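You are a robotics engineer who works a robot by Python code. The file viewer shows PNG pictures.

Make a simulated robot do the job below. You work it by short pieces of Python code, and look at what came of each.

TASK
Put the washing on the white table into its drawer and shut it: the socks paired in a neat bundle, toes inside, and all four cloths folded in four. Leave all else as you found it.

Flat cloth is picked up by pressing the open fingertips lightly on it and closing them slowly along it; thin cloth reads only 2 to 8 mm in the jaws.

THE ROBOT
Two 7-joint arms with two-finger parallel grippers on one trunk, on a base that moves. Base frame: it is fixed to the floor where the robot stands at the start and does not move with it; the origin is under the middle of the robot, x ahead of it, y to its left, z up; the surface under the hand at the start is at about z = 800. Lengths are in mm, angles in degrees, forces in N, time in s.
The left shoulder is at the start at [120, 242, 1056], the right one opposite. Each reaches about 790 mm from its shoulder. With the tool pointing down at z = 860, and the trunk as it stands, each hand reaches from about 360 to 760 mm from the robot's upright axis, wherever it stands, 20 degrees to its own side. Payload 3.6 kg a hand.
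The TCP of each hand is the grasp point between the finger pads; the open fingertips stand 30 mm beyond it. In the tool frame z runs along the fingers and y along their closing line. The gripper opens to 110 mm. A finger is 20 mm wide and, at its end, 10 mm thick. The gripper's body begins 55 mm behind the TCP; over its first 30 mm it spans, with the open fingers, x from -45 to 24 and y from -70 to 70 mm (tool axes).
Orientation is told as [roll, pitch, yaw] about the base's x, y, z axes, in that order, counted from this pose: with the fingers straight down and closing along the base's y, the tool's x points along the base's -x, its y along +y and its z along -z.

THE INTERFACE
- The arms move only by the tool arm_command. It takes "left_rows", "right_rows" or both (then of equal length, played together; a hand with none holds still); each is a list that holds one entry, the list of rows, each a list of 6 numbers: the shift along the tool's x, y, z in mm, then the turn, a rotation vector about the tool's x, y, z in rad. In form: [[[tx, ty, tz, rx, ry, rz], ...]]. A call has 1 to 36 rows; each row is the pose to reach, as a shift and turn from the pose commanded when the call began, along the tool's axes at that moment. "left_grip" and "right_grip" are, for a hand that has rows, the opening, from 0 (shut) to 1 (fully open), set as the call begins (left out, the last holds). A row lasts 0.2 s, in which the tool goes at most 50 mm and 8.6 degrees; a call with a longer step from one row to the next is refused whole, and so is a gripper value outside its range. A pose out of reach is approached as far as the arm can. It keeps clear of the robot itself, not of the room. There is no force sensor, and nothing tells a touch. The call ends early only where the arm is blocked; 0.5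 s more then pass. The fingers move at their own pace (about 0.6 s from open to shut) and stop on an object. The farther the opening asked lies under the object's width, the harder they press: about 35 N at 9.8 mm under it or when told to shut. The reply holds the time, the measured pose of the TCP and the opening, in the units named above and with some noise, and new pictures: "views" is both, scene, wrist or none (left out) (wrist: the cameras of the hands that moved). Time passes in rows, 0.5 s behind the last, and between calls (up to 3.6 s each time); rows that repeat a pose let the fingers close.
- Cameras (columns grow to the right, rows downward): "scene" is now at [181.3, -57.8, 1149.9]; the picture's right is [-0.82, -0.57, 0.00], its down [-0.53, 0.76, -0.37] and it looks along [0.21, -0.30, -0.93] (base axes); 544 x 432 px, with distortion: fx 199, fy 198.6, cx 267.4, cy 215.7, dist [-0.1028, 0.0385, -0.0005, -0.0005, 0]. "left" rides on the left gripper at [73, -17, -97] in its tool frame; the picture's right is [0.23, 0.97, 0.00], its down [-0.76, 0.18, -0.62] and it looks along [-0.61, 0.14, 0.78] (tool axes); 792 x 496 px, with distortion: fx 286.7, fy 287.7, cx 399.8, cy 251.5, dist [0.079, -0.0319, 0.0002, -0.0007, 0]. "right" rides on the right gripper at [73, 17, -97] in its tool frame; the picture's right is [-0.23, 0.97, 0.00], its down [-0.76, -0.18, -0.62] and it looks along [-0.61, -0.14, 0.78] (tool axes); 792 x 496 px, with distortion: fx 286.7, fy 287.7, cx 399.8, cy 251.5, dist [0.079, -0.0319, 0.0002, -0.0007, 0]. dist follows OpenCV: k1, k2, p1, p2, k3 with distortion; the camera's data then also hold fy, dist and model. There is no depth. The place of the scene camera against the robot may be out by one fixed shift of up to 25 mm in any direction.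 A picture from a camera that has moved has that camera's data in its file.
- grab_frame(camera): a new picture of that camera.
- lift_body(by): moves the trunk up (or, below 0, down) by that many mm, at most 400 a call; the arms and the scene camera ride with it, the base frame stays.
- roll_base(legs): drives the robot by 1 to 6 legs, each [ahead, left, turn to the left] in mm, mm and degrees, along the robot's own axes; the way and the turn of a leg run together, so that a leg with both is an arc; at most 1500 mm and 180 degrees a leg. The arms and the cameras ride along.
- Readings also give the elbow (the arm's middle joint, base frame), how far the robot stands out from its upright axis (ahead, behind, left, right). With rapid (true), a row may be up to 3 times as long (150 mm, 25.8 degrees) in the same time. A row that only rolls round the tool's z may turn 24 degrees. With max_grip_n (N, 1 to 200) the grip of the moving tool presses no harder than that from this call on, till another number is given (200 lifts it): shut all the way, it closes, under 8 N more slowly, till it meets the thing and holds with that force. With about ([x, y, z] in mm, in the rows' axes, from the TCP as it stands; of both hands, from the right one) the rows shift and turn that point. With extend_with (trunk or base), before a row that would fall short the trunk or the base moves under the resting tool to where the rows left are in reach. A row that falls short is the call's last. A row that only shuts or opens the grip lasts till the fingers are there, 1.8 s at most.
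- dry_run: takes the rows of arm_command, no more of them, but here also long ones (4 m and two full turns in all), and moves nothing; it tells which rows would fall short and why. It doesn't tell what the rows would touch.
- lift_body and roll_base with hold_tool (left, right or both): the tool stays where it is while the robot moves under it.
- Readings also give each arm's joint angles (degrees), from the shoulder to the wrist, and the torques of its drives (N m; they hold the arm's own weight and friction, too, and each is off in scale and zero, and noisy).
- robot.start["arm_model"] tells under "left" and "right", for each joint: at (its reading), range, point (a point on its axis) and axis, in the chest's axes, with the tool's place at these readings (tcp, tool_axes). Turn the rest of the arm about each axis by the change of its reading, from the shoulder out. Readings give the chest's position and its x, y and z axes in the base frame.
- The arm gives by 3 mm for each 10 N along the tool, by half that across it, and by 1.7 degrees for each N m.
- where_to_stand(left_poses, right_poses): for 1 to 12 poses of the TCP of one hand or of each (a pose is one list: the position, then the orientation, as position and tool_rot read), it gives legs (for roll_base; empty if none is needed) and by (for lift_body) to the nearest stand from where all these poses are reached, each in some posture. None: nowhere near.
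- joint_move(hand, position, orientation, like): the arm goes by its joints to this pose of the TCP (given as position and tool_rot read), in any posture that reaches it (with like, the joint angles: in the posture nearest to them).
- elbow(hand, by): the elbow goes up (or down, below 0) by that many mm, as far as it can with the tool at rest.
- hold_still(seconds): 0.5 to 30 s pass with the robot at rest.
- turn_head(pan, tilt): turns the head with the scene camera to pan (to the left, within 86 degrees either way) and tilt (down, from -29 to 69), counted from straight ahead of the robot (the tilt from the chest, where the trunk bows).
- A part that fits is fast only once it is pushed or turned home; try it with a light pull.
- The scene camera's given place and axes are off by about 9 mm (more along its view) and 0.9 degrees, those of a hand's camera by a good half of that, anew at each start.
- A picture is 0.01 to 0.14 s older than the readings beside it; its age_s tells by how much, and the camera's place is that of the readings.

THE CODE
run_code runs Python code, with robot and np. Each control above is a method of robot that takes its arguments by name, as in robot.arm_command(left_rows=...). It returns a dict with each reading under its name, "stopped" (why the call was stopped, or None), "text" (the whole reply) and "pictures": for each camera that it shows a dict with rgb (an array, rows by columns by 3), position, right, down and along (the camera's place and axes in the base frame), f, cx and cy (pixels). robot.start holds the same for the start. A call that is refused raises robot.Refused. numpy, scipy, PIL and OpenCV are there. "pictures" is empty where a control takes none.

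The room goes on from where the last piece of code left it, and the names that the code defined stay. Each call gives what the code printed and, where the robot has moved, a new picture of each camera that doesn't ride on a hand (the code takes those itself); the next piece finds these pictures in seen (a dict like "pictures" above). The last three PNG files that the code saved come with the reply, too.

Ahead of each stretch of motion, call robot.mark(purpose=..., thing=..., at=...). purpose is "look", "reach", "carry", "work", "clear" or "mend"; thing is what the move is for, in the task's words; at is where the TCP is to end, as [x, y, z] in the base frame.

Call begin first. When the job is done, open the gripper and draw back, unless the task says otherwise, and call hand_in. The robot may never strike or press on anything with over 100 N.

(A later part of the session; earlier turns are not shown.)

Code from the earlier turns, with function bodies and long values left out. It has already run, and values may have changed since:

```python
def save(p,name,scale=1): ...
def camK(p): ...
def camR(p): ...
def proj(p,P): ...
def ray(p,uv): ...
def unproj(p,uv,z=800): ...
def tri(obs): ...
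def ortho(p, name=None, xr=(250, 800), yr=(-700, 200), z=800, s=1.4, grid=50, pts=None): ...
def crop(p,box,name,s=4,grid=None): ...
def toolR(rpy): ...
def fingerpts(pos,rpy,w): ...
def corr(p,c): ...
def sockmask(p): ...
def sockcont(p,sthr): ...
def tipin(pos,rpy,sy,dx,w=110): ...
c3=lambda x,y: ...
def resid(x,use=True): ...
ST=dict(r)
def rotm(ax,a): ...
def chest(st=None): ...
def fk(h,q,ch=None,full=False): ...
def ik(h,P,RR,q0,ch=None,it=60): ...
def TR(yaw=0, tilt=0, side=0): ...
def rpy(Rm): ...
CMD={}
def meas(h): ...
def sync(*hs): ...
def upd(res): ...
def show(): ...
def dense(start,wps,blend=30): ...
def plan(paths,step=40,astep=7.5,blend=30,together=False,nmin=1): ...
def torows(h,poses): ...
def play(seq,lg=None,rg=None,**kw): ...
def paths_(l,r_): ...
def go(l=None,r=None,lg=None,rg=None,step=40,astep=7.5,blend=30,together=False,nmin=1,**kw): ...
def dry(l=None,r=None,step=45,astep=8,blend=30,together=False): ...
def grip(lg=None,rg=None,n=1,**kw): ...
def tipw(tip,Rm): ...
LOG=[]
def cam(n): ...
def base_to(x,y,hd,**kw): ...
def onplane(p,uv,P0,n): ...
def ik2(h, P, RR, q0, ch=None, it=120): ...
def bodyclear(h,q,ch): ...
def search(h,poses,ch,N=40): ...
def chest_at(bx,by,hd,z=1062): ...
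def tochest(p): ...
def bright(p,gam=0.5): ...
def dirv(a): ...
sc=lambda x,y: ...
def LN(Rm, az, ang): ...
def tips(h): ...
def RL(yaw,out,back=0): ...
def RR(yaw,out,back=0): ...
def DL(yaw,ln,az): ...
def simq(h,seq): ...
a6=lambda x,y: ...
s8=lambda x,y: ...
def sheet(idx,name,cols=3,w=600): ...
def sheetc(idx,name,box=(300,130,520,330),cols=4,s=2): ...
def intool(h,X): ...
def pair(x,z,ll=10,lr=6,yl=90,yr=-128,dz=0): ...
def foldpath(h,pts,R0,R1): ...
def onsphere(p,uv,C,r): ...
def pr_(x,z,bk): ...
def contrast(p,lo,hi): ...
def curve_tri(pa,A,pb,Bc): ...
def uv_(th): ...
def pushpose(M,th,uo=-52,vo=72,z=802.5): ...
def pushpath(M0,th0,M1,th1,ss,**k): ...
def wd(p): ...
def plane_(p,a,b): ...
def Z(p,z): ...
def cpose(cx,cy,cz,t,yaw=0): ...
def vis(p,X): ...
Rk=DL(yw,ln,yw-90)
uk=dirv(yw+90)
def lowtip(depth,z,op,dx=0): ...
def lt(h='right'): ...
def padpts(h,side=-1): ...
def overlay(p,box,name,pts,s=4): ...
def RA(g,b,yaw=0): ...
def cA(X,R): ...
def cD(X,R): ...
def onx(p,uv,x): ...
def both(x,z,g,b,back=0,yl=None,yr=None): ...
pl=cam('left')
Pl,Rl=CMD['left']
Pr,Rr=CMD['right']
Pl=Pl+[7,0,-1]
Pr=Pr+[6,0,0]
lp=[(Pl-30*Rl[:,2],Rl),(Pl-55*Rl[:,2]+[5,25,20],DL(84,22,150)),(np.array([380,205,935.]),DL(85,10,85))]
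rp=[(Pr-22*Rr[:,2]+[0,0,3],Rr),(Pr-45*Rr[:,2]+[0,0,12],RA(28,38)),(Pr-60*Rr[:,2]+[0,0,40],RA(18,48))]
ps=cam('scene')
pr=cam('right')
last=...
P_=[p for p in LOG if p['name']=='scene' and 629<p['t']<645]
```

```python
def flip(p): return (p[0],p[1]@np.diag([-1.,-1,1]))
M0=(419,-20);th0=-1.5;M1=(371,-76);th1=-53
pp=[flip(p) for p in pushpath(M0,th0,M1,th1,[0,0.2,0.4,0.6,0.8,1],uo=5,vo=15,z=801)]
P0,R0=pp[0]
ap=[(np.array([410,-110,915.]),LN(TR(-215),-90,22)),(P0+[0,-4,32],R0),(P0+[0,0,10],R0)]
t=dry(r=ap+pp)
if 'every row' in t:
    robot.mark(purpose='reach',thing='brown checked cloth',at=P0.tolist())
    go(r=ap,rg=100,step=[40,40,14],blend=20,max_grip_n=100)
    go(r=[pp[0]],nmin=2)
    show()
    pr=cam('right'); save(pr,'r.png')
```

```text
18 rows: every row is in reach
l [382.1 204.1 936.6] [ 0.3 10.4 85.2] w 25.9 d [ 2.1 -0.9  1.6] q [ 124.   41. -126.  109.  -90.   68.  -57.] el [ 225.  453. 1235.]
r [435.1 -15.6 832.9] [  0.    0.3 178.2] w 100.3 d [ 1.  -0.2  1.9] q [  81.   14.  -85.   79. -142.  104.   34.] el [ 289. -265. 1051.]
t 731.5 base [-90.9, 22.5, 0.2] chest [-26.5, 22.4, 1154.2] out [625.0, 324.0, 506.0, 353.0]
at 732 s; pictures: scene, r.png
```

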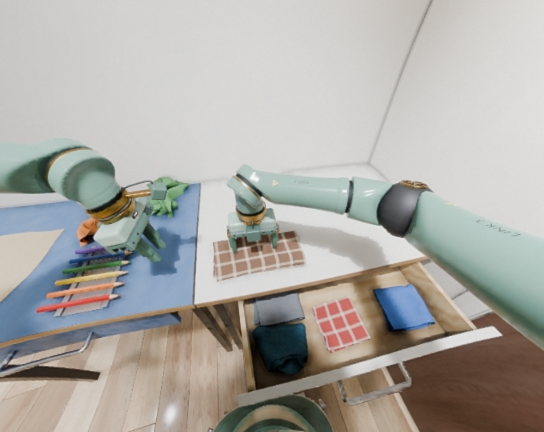

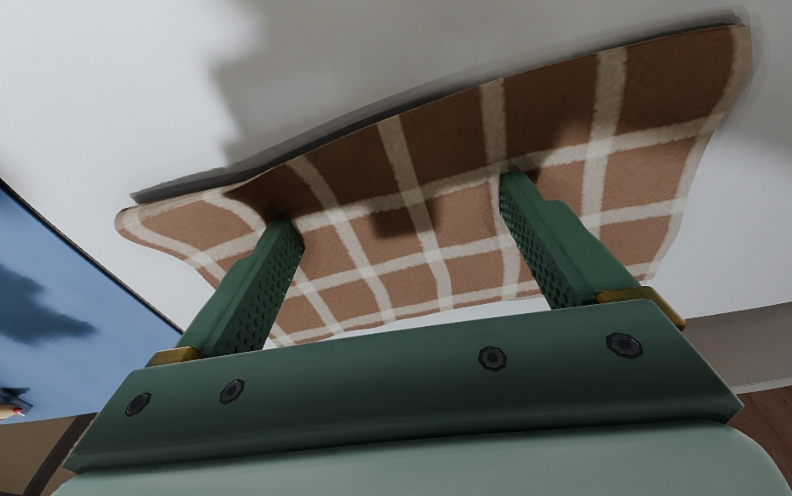

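```python
pp2=[(p-[0,0,0.7],R) for p,R in pp[1:]]
robot.mark(purpose='work',thing='brown checked cloth',at=pp2[-1][0].tolist())
go(r=pp2,step=14,astep=6,blend=8)
show()
pr=cam('right'); save(pr,'r.png'); ps=cam('scene')
ortho(ps,'o.png',(240,560),(-240,160),803,2.5,20)
```

```text
l [382.4 204.2 936.5] [ 0.3 10.4 85.2] w 25.9 d [ 2.4 -0.8  1.5] q [ 124.   41. -126.  109.  -90.   68.  -57.] el [ 225.  453. 1235.]
r [384.9 -84.6 832.1] [ -0.1   0.6 127.1] w 100.3 d [0.9 0.4 1.8] q [  76.   29.  -82.  100. -147.  109.   88.] el [ 258. -342. 1036.]
t 733.9 base [-90.9, 22.5, 0.2] chest [-26.1, 22.5, 1154.4] out [535.0, 324.0, 506.0, 432.0]
at 734 s; pictures: scene, r.png, o.png
```

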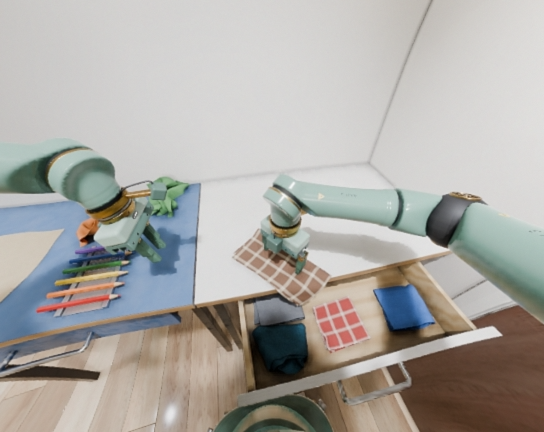

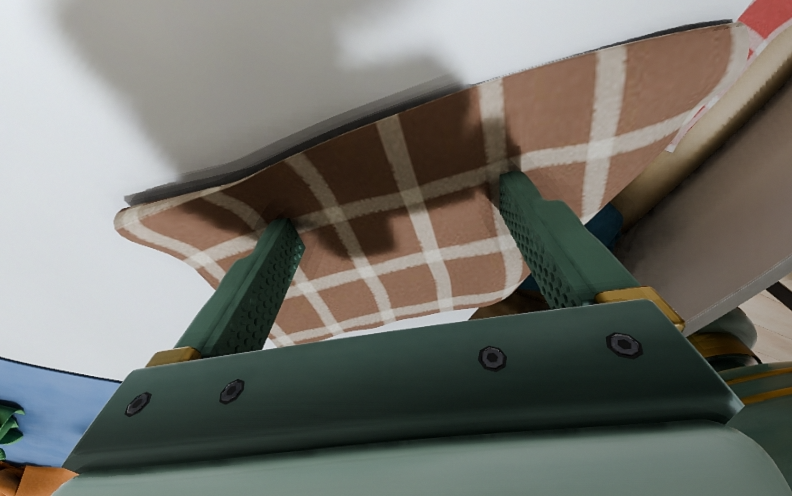

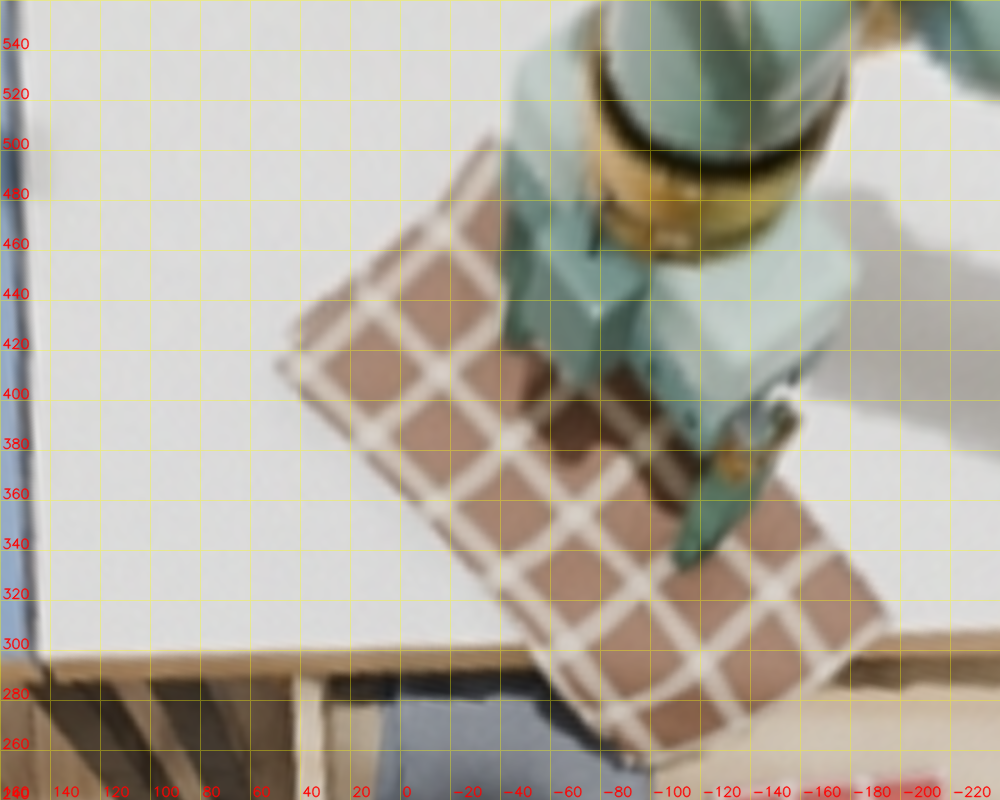

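```python
mid=np.array([270,-144.6,0.])
P,Rm=CMD['right']
pre=lowtip(-12,744,88,0)
seg1=[(P+[0,-1,28],TR(-231)),(np.array([400,-165,905.]),TR(-165)),(np.array([375,-215,895.]),LN(TR(-105),-135,14))]
seg2=[(np.array([300,-238,850.]),DL(-66,44,-140)),(pre[0]+[-4,-14,6],DL(-55,62,-143)),pre]
def fpts(P,Rm,op):
    return np.array([P+Rm@[x,s*(op/2+t),30] for x in(-10,10) for s in(-1,1) for t in (0,10)]+[P+Rm@[x,s*70,z] for x in(-45,24) for s in(-1,1) for z in(-55,-85)])
seq=plan(paths_(None,seg1+seg2),20,4,30)['right']
for P_,R_ in seq[::3]:
    F=fpts(P_,R_,88);d=np.hypot(np.maximum(0,309-F[:,0]),np.maximum(0,F[:,2]-800));k=d.argmin()
    print(P_.round(),round(d.min()),F[k].round(),wd((P_,R_)),F[:,2].min().round())
t=dry(r=seg1)
```

```text
[384. -85. 842.] 12 [413. -51. 812.] 431 812.0
[386. -98. 864.] 34 [409. -59. 834.] 424 834.0
[ 389. -110.  873.] 43 [403. -67. 843.] 421 843.0
[ 392. -124.  881.] 51 [397. -79. 851.] 419 851.0
[ 395. -139.  889.] 59 [390. -94. 859.] 417 859.0
[ 396. -153.  897.] 67 [ 383. -110.  867.] 415 867.0
[ 395. -166.  900.] 70 [ 371. -117.  870.] 410 870.0
[ 393. -176.  901.] 70 [ 360. -133.  870.] 398 870.0
[ 389. -186.  901.] 69 [ 350. -149.  869.] 385 869.0
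[ 385. -195.  899.] 65 [ 340. -167.  865.] 374 865.0
[ 379. -204.  896.] 60 [ 331. -184.  860.] 364 860.0
[ 372. -211.  893.] 55 [ 323. -200.  855.] 356 855.0
[ 357. -220.  884.] 40 [ 313. -216.  840.] 326 840.0
[ 339. -226.  874.] 24 [ 302. -227.  823.] 301 823.0
[ 321. -231.  863.] 15 [ 301. -235.  813.] 286 807.0
[ 305. -232.  852.] 16 [ 293. -237.  799.] 281 793.0
[ 276. -208.  828.] 34 [ 275. -213.  774.] 275 766.0
[ 252. -176.  805.] 32 [ 296. -157.  829.] 291 743.0
18 rows: every row is in reach
at 734 s; pictures: scene
```

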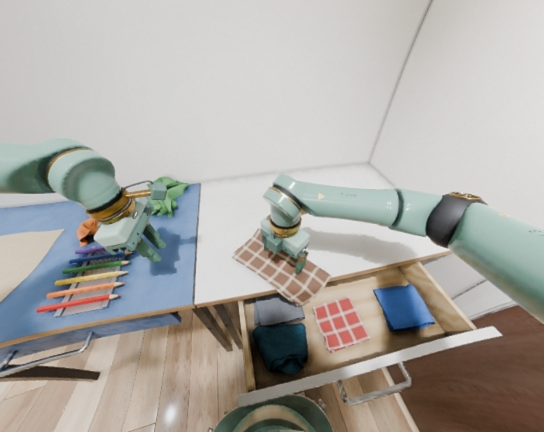

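```python
robot.mark(purpose='reach',thing='brown checked cloth',at=pre[0].tolist())
go(r=seg1,rg=88,astep=8.4,blend=15)
p1=cam('right')
t=dry(r=seg2)
if 'every row' in t:
    go(r=seg2,step=30,astep=7.5)
    show()
    pr=cam('right'); save(pr,'r.png'); ps=cam('scene'); save(p1,'c0.png')
    crop(ps,(250,240,370,340),'c2.png',8,10)
```

```text
11 rows: every row is in reach
l [382.5 204.  936.5] [ 0.3 10.4 85.2] w 25.9 d [ 2.5 -1.   1.5] q [ 124.   41. -126.  109.  -90.   68.  -57.] el [ 225.  453. 1235.]
r [ 250.4 -158.5  795.5] [ 68.2  -0.6 -52.9] w 87.8 d [-1.   0.1 -0.5] q [ -26.   42.  -16.  129. -160.   14.  -97.] el [-123. -419.  943.]
t 741.9 base [-90.9, 22.5, 0.2] chest [-25.6, 20.7, 1154.5] out [535.0, 324.0, 506.0, 519.0]
at 742 s; pictures: scene, r.png, c0.png, c2.png
```

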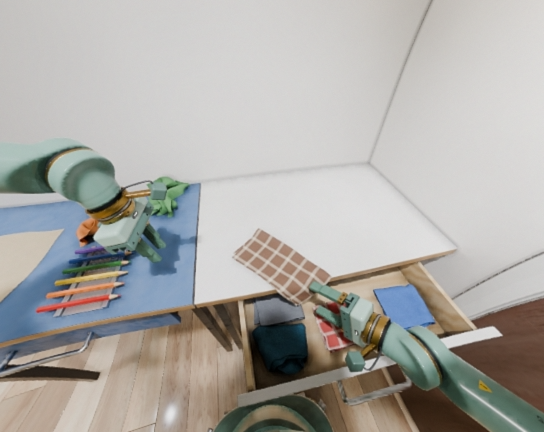

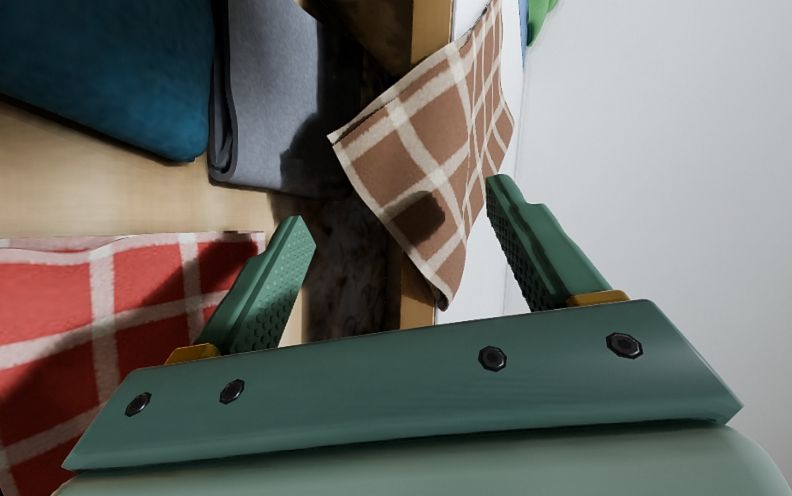

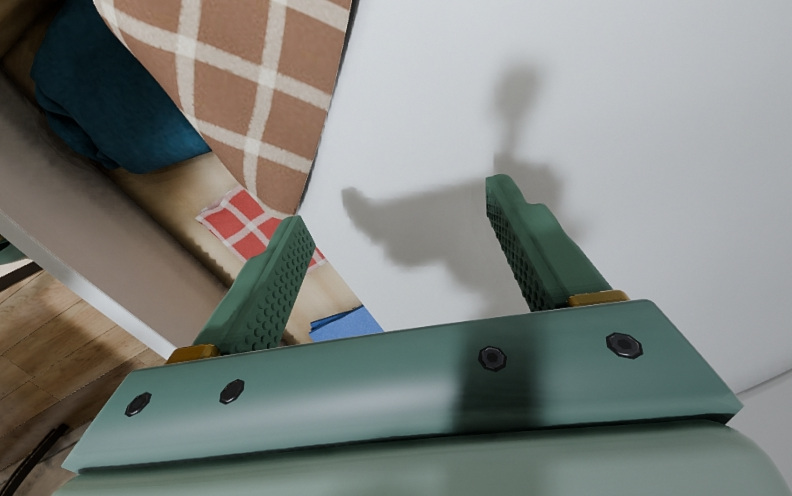

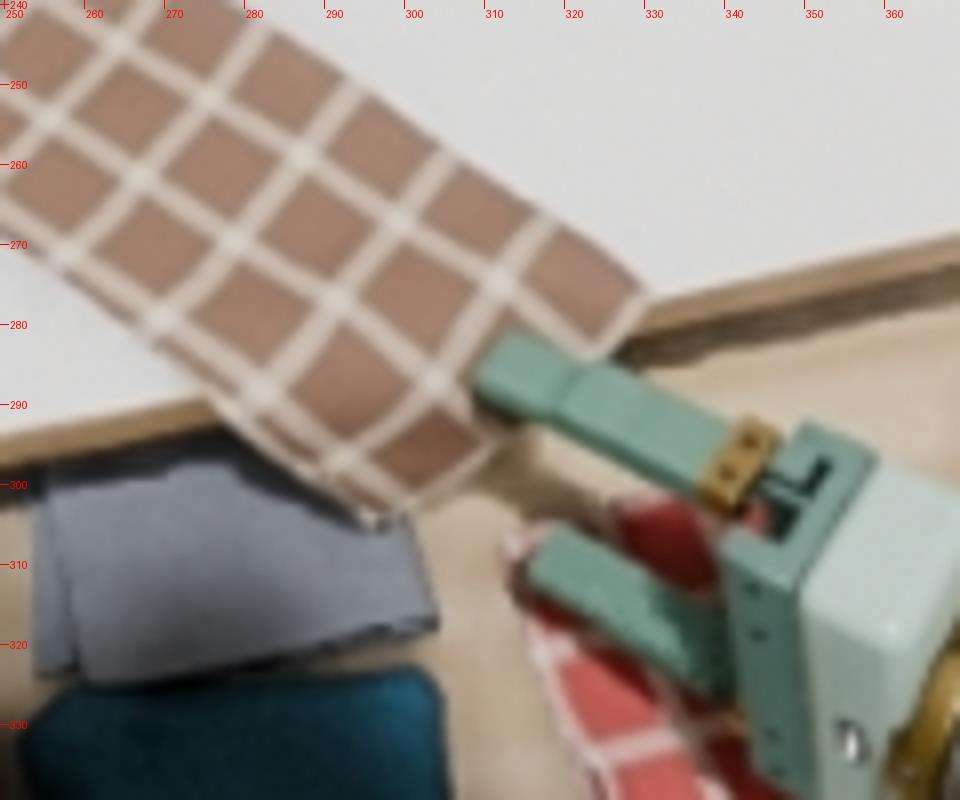

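```python
crop(pr,(310,90,490,320),'c1.png',5,10); crop(ps,(280,270,335,312),'c2.png',18,5)
```

```text
at 742 s; pictures: c1.png, c2.png
```

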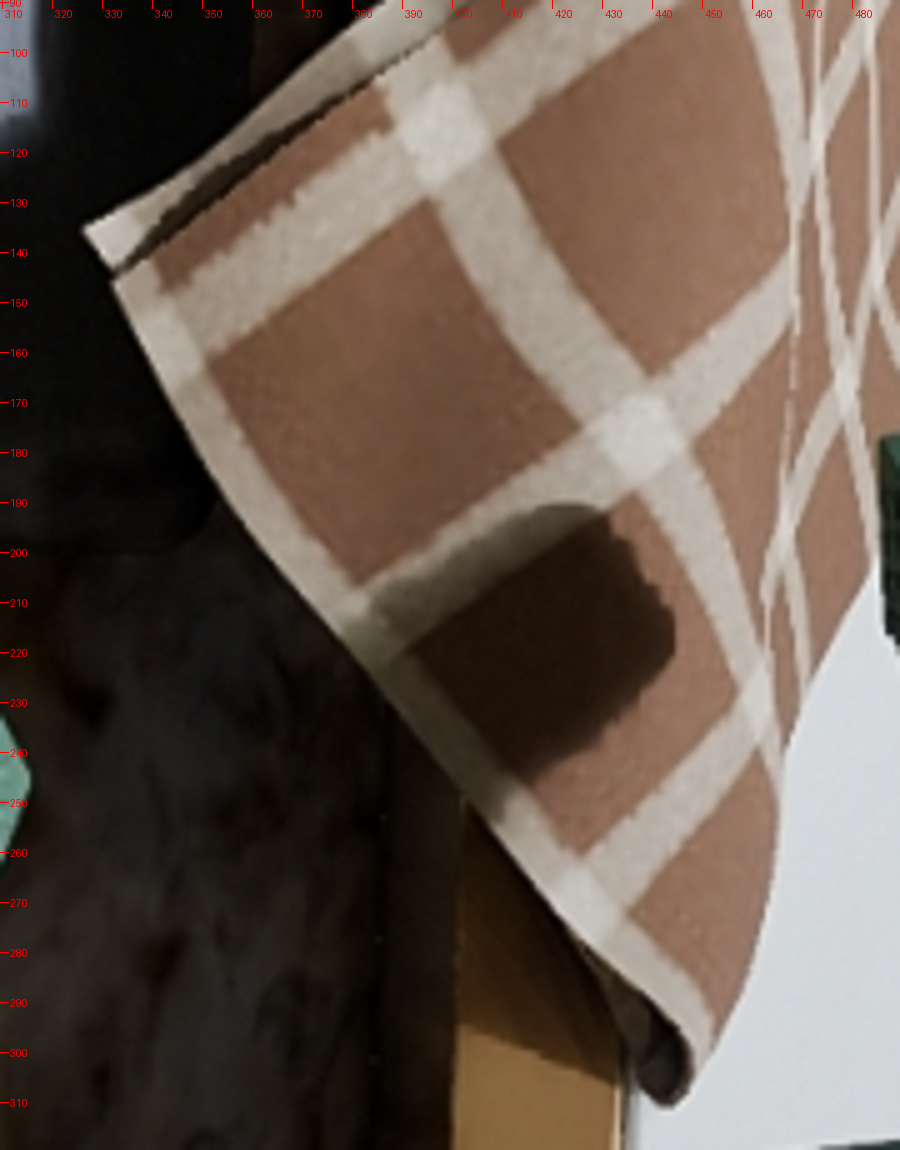

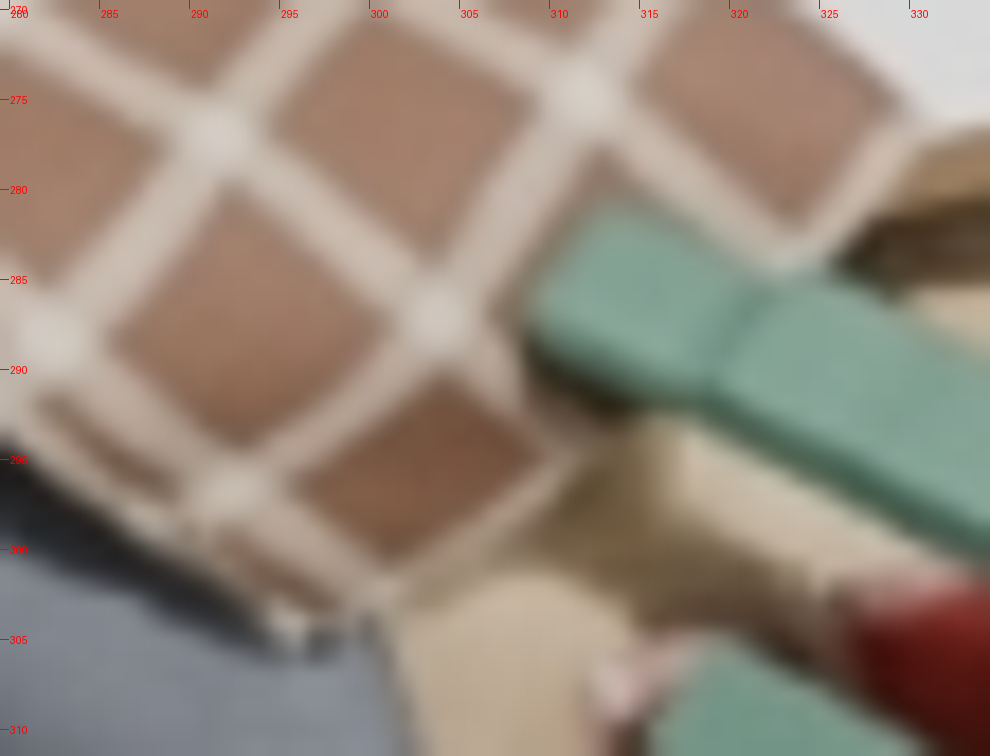

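```python
HH={}
for k,(a,b) in {'bc':((295.5,305.3),(326,135.5)),'tc':((298.5,304.5),(332,146)),'s1':((301,303),(340,162)),'s2':((312,294.8),(381,221)),'s3':((324.5,285),(425,277)),'tube':((331,276.5),(450,302)),'x21':((303.7,287.3),(437.5,176)),'x11':((292.3,296.8),(398,116)),'x31':((312,275),(461,230))}.items():
    X,e=tri([(ps,a),(pr,b)]);HH[k]=X;d=X-mid;print(k,X.round(1),np.round(e,1),'tool',intool('right',X).round(1),'depth %.1f side %.1f'%(d@uk,d@Rk[:,0]))
# hand-camera scale check using 39.3 mm stripe pitch
print([np.linalg.norm(HH[a]-HH[b]).round(1) for a,b in [('s1','s2'),('s2','s3'),('s2','x21'),('s1','x11'),('x11','x21')]])
# table edge from this picture
for uv in [(434,315),(452,30)]: print(unproj(pr,uv,799.5))
for uv in [(400,318),(412,30)]: print(unproj(pr,uv,779.5))
```

```text
bc [274.9 -99.2 743.9] [0.1 0.1] tool [ 32.6 -27.2  70.6] depth 31.2 side 33.3
tc [ 273.2 -105.8  749.6] [0.6 0.6] tool [ 28.3 -23.8  63.5] depth 25.9 side 29.0
s1 [ 275.  -113.1  753.1] [0.1 0.1] tool [ 21.5 -21.7  59.5] depth 23.0 side 22.2
s2 [ 282.8 -142.2  774.6] [0.7 0.7] tool [-6.5 -6.  40.9] depth 11.7 side -5.8
s3 [ 291.7 -172.4  798.7] [0.8 0.8] tool [-35.9  12.2  21.7] depth 0.6 side -35.2
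tube [ 305.5 -189.6  810.3] [3.3 3.3] tool [-58.   23.2  17.9] depth 1.2 side -57.3
x21 [ 294.3 -118.9  801.5] [0.8 0.8] tool [ 5.2 27.7 52.3] depth 34.9 side 5.9
x11 [284.1 -89.9 781.6] [0. 0.] tool [34.5 12.7 68.5] depth 44.2 side 35.2
x31 [ 318.4 -146.4  810.3] [0.9 0.9] tool [-31.2  36.8  51.5] depth 37.6 side -30.5
[np.float64(37.1), np.float64(39.6), np.float64(37.4), np.float64(37.8), np.float64(36.7)]
[[ 308.4 -196.3  799.5]]
[[308.4 -40.2 799.5]]
[[ 304.  -200.6  779.5]]
[[300.8 -40.2 779.5]]
at 742 s; pictures: none, as the robot has not moved
```

```python
ins=[lowtip(10,741,88),lowtip(50,740,88)]
arc=[lowtip(51,750,88),lowtip(45,760,88),lowtip(38,770,88),lowtip(33,781,88),lowtip(30,796,88)]
t=dry(r=ins+arc,step=12,blend=3)
if 'every row' in t:
    robot.mark(purpose='reach',thing='brown checked cloth',at=arc[-1][0].tolist())
    go(r=ins,step=20,blend=5)
    show()
    pr=cam('right'); overlay(pr,(220,140,560,360),'c1.png',padpts('right'),4)
    ps=cam('scene'); crop(ps,(250,240,370,340),'c2.png',8,10)
```

```text
11 rows: every row is in reach
l [382.5 204.1 936.6] [ 0.3 10.4 85.2] w 25.9 d [ 2.5 -0.9  1.6] q [ 124.   41. -126.  109.  -90.   68.  -57.] el [ 225.  453. 1235.]
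r [ 302.3 -121.5  791.2] [ 68.   -0.5 -52.8] w 87.8 d [ 1.4 -0.2 -0.8] q [ -14.   30.  -18.  124. -154.   26. -113.] el [ -93. -367.  888.]
t 743.2 base [-90.9, 22.5, 0.2] chest [-25.7, 20.8, 1154.4] out [535.0, 324.0, 506.0, 460.0]
at 743 s; pictures: scene, c1.png, c2.png
```

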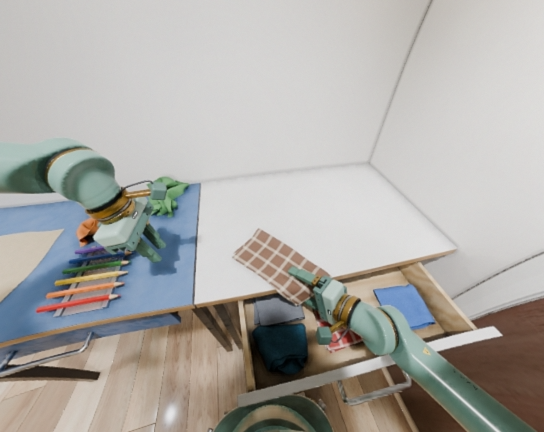

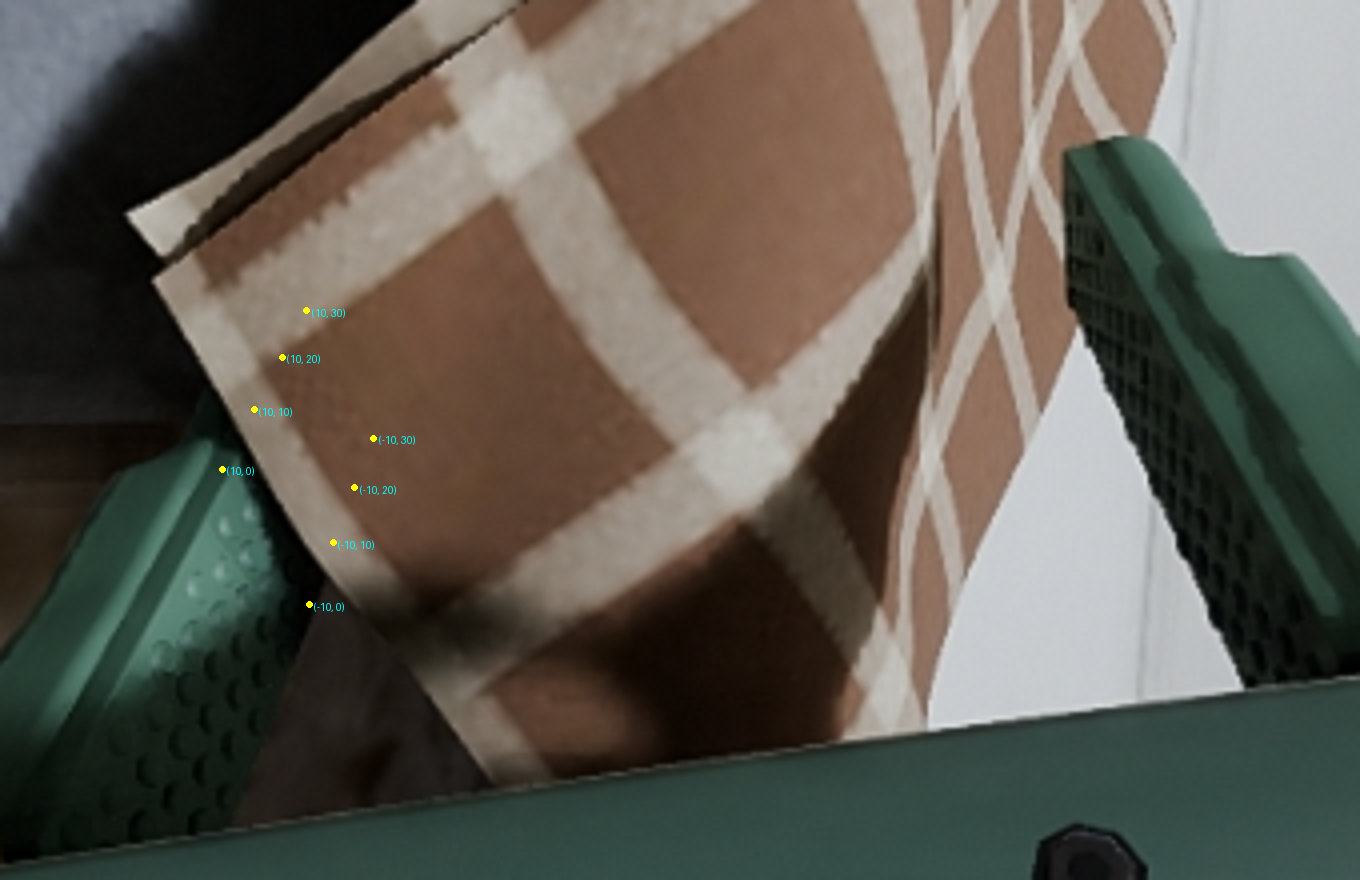

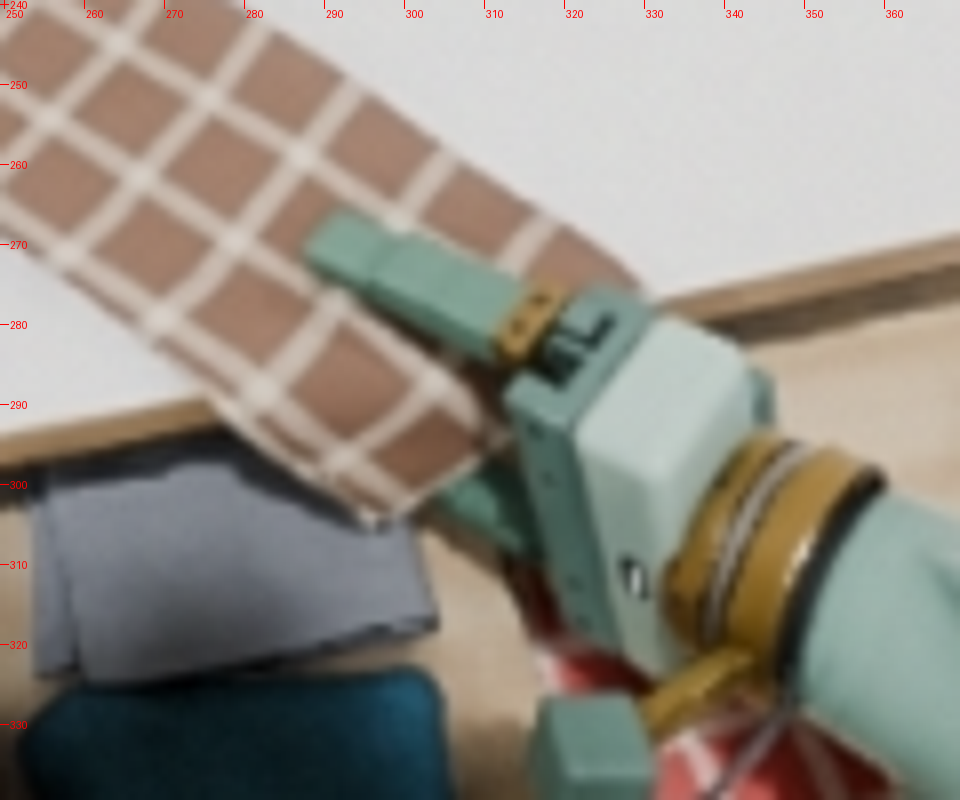

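```python
pp_=[p for p in LOG if p['name']=='right'][-2]
for k,(a,b) in {'bc':((326,135.5),(251.5,193.5)),'tc':((332,146),(258,210)),'x21':((437.5,176),(406,254)),'x11':((398,116),(350,171))}.items():
    X,e=tri([(pp_,a),(pr,b)]);d=X-mid;print(k,X.round(1),np.round(e,1),'tool',intool('right',X).round(1),HH[k].round(1))
arc=[lowtip(50,752,88),lowtip(45,762,88),lowtip(38,771,88),lowtip(32,782,88),lowtip(28,796,88)]
go(r=arc,step=8,blend=3)
show()
pr=cam('right'); overlay(pr,(220,140,560,360),'c1.png',padpts('right'),4)
ps=cam('scene'); crop(ps,(250,240,370,340),'c2.png',8,10)
```

```text
bc [279.6 -98.2 740.7] [0.9 0.9] tool [ 32.3 -48.4  15.1] [274.9 -99.2 743.9]
tc [ 277.7 -104.7  746.5] [0.9 0.9] tool [ 28.3 -45.    7.9] [ 273.2 -105.8  749.6]
x21 [ 294.2 -118.5  802.1] [0.9 0.9] tool [ 7.3  8.3 -8.4] [ 294.3 -118.9  801.5]
x11 [289.  -88.7 780. ] [1. 1.] tool [34.2 -6.9 12.7] [284.1 -89.9 781.6]
l [382.5 204.2 936.5] [ 0.3 10.4 85.2] w 25.9 d [ 2.5 -0.8  1.5] q [ 124.   41. -126.  109.  -90.   68.  -57.] el [ 225.  453. 1235.]
r [ 283.6 -135.8  847.3] [ 67.9  -0.4 -52.8] w 87.8 d [ 0.3 -1.2 -0.7] q [ -20.   28.   -9.  137. -154.   38. -118.] el [-117. -363.  897.]
t 745.4 base [-90.9, 22.5, 0.2] chest [-25.2, 22.2, 1153.7] out [535.0, 324.0, 506.0, 454.0]
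at 745 s; pictures: scene, c1.png, c2.png
```

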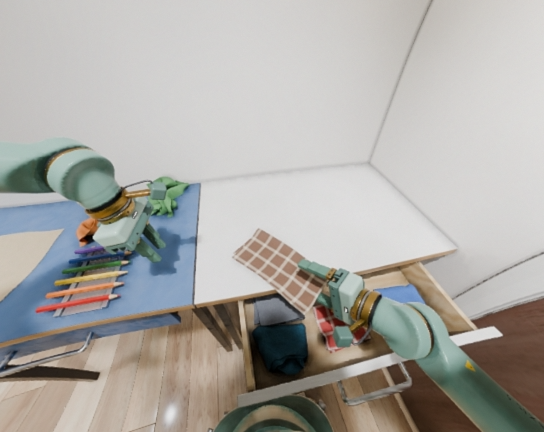

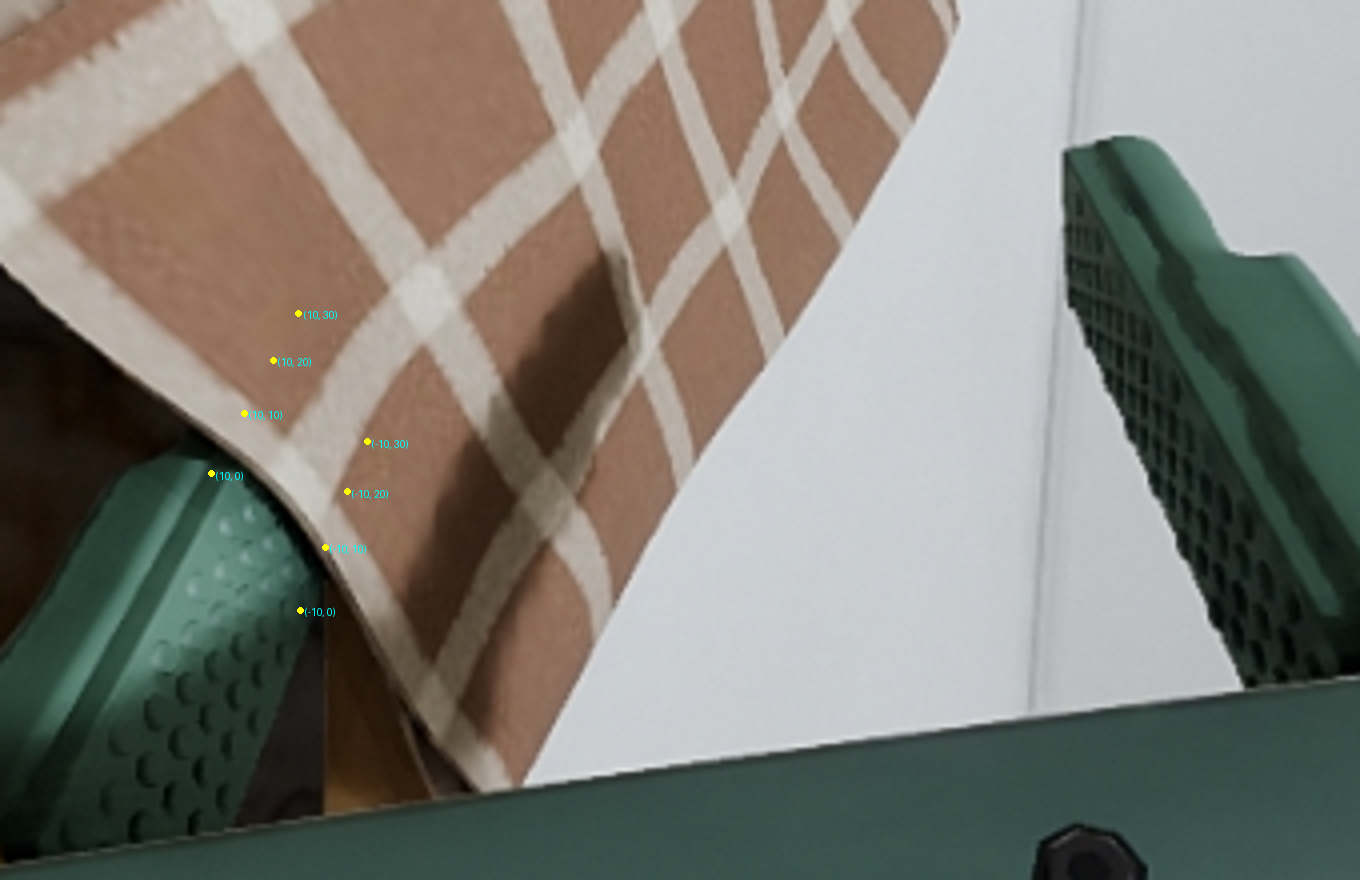

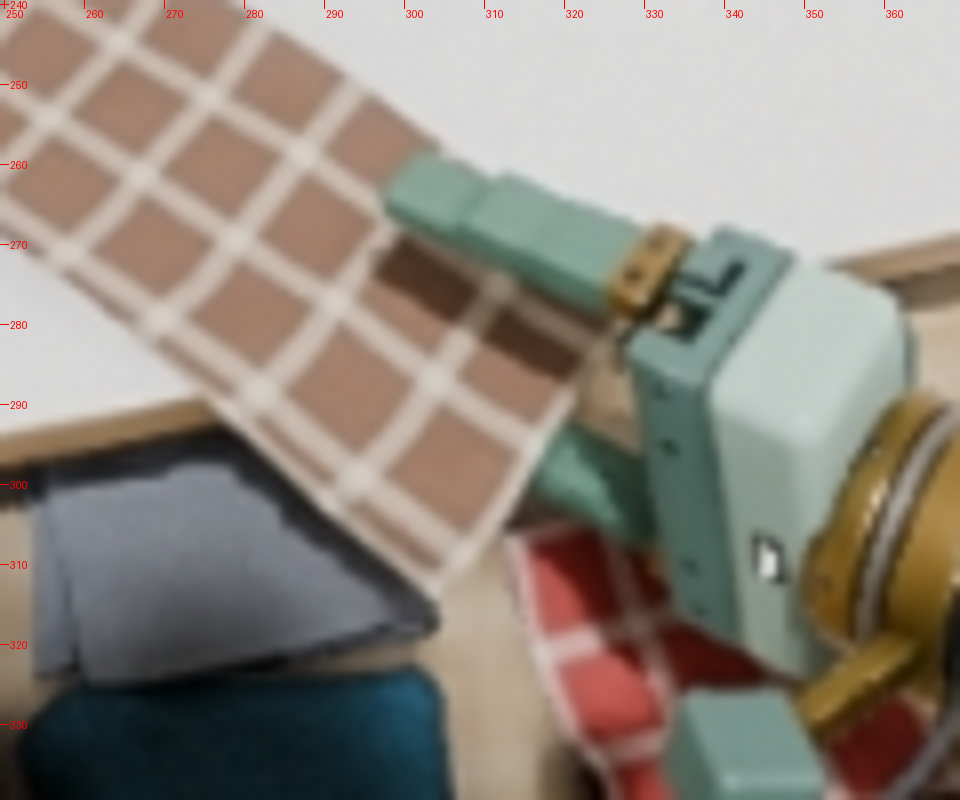

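```python
P0=CMD['right'][0].copy()
T=P0-13*uk+[0,0,-18]
robot.mark(purpose='reach',thing='brown checked cloth',at=T.tolist())
go(r=[(T,Rk)],rg=0,nmin=11,max_grip_n=25)
show()
if ST['right_grip_width']>5:
    upd(robot.hold_still(seconds=0.6)); show()
pr=cam('right'); crop(pr,(260,80,520,320),'c1.png',4,20)
crop(cam('scene'),(220,210,380,340),'c2.png',6,20)
```

```text
l [382.5 204.1 936.5] [ 0.3 10.4 85.2] w 25.9 d [ 2.5 -0.9  1.5] q [ 124.   41. -126.  109.  -90.   68.  -57.] el [ 225.  453. 1235.]
r [ 273.6 -143.   829.7] [ 67.9  -0.4 -52.8] w 2.8 d [ 0.7 -0.6 -0.3] q [ -23.   30.   -9.  134. -150.   32. -120.] el [-127. -373.  907.]
t 748.1 base [-90.9, 22.5, 0.2] chest [-25.1, 22.2, 1153.7] out [535.0, 324.0, 506.0, 465.0]
at 748 s; pictures: scene, c1.png, c2.png
```

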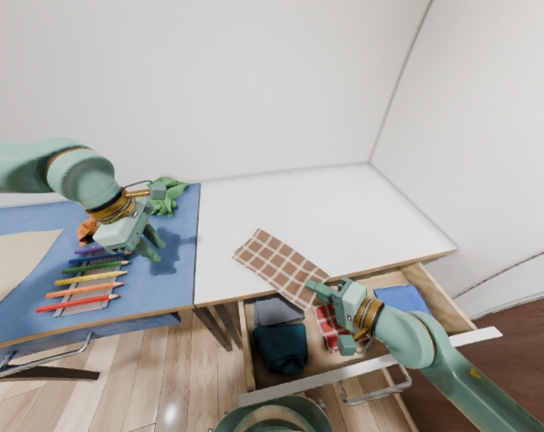

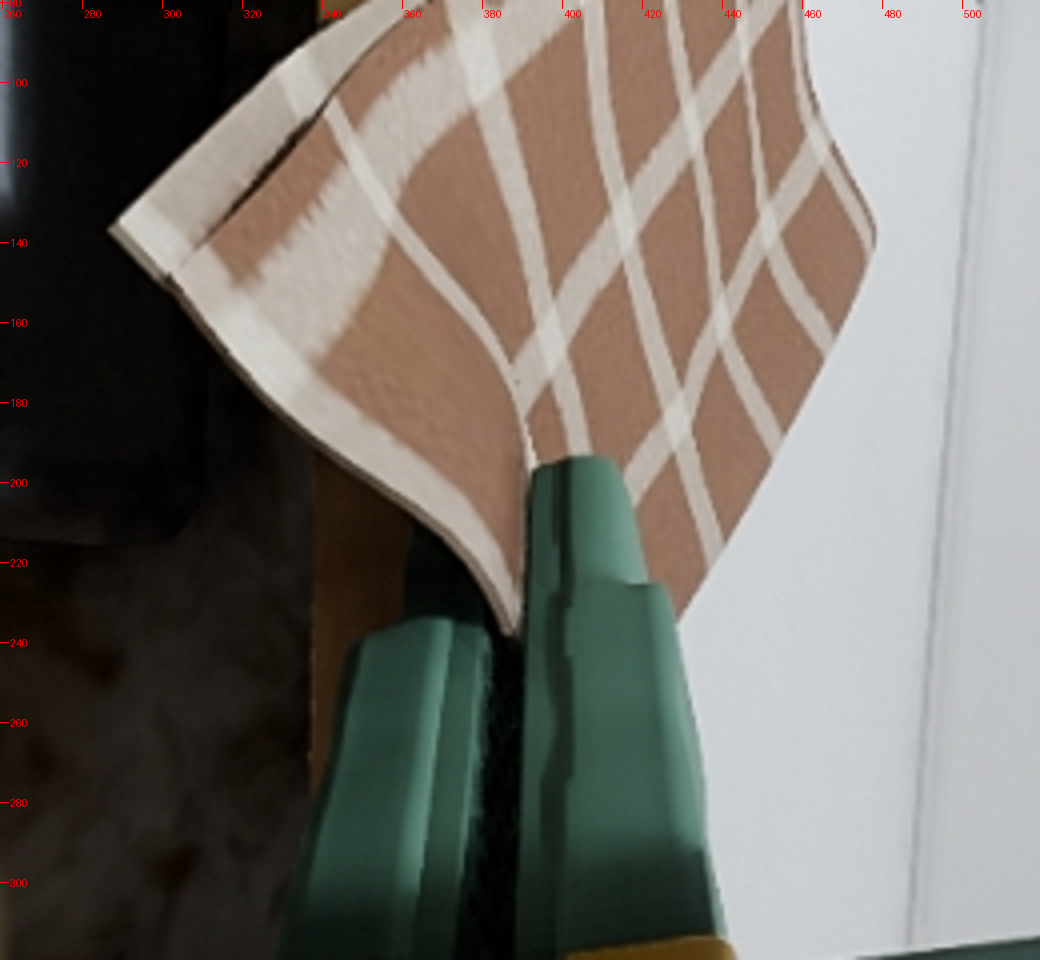

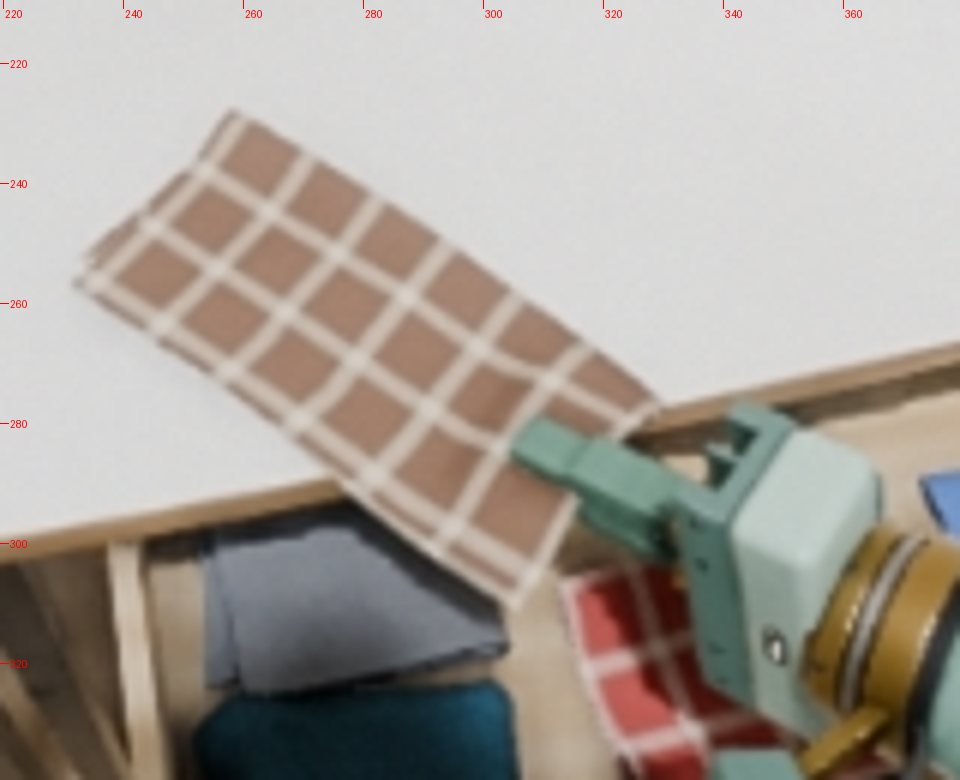

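```python
T0=CMD['right'][0].copy()
path=[(T0+[6,-10,26],DL(-49,64,-138)),((360,-187,895),DL(-34,42,-122)),((395,-167,985),LN(TR(-24,-5),-115,18)),((385,-152,1042),TR(-15,-10)),((330,-160,1045),TR(-8,-12)),((255,-170,1033),TR(-2,-14)),((236,-178,985),TR(0,-10)),((234,-180,948),TR(1,-7))]
path=[(np.array(p,float),R) for p,R in path]
print([wd(q) for q in path]);t=dry(r=path)
if 'every row' in t:
    robot.mark(purpose='carry',thing='brown checked cloth',at=[234,-180,948])
    go(r=path,step=30,astep=6)
    upd(robot.hold_still(seconds=1.0))
    show()
    pr=cam('right'); ps=cam('scene')
    crop(pr,(280,30,480,240),'c1.png',5,10); crop(ps,(290,245,390,365),'c2.png',9,5)
```

```text
[268, 330, 394, 436, 390, 320, 281, 269]
16 rows: every row is in reach
l [382.6 204.1 936.5] [ 0.3 10.4 85.2] w 25.9 d [ 2.6 -0.9  1.5] q [ 124.   41. -126.  109.  -90.   68.  -57.] el [ 225.  453. 1235.]
r [ 231.9 -180.2  947.4] [-0.4  7.   1. ] w 2.9 d [-2.1 -0.2 -0.6] q [  84.   55.  -75.  139. -131.  123. -140.] el [ 189. -459. 1103.]
t 754.1 base [-90.9, 22.5, 0.2] chest [-25.1, 22.2, 1153.9] out [535.0, 324.0, 506.0, 549.0]
at 754 s; pictures: scene, c1.png, c2.png
```

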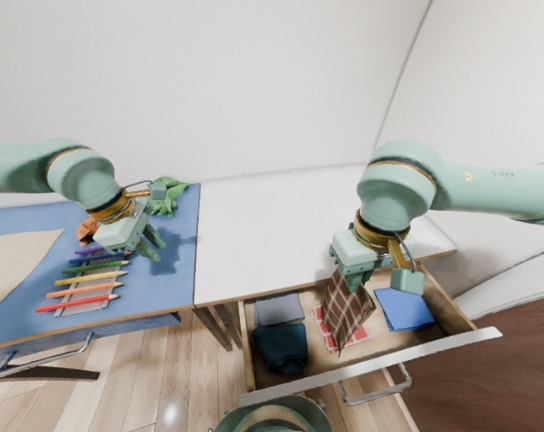

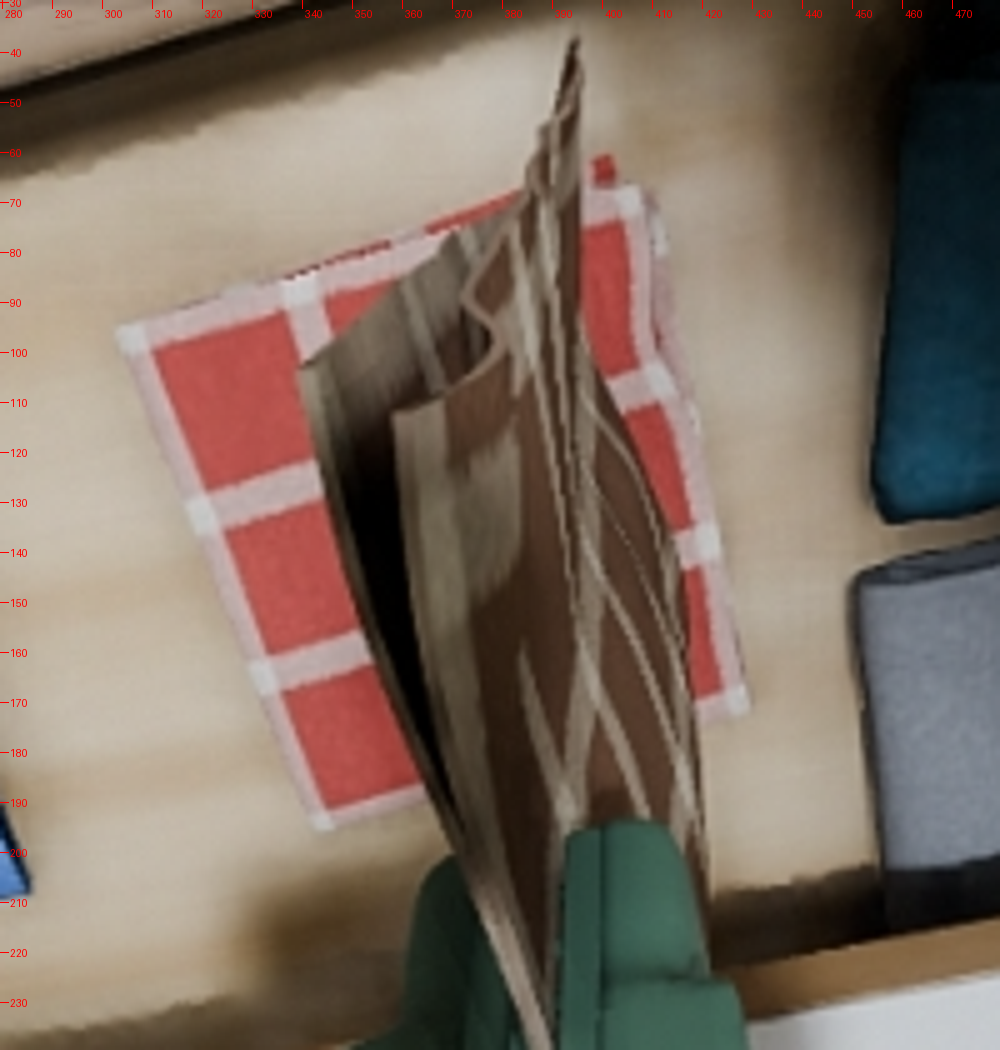

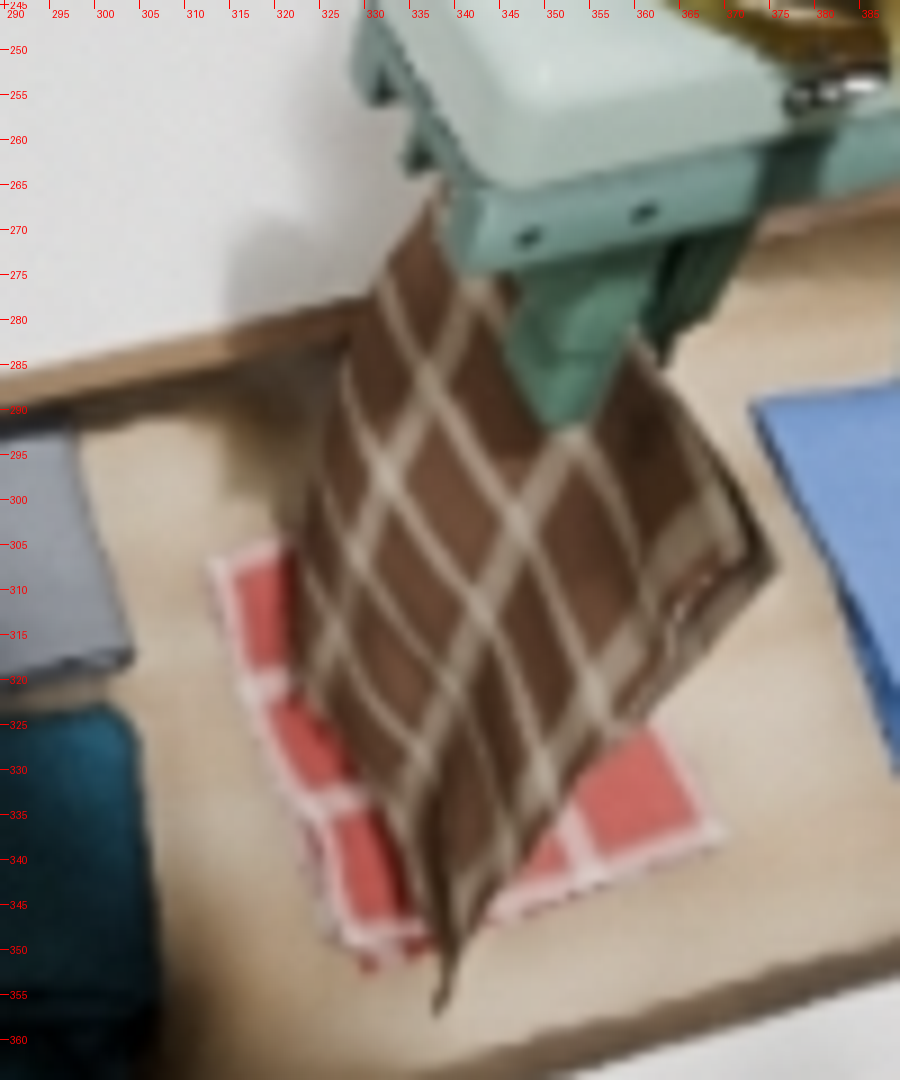

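```python
for k,(a,b) in {'corner':((338,357.5),(394.5,36.5)),'bc':((375.7,307.5),(339.5,103)),'s2_1':((346.5,301.5),(396,158)),'s2_0':((353,292),(393.5,190))}.items():
    X,e=tri([(ps,a),(pr,b)]);print(k,X.round(1),np.round(e,1),intool('right',X).round(1))
for uv in [(322.5,320),(323,311),(334,336)]: print(uv,[unproj(ps,uv,z).round(0)[0] for z in (695,705,720)])
for uv in [(417,170),(396,97)]: print(uv,[unproj(pr,uv,z).round(0)[0] for z in (695,705,720)])
```

```text
corner [ 145.6 -169.8  719. ] [0.4 0.4] [ 57.6  11.9 237.2]
bc [ 175.9 -180.9  954.6] [0.5 0.5] [56.5  0.3 -0.3]
s2_1 [ 214.7 -174.9  877.2] [2.8 2.8] [ 8.4  5.6 71.8]
s2_0 [ 218.  -175.9  916.9] [1.3 1.3] [10.   4.5 32. ]
(322.5, 320) [array([ 239., -170.,  695.]), array([ 236., -167.,  705.]), array([ 233., -163.,  720.])]
(323, 311) [array([ 262., -180.,  695.]), array([ 259., -177.,  705.]), array([ 254., -172.,  720.])]
(334, 336) [array([ 195., -186.,  695.]), array([ 193., -183.,  705.]), array([ 191., -178.,  720.])]
(417, 170) [array([ 273., -171.,  695.]), array([ 270., -170.,  705.]), array([ 266., -170.,  720.])]
(396, 97) [array([ 193., -180.,  695.]), array([ 192., -179.,  705.]), array([ 192., -178.,  720.])]
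at 754 s; pictures: none, as the robot has not moved
```

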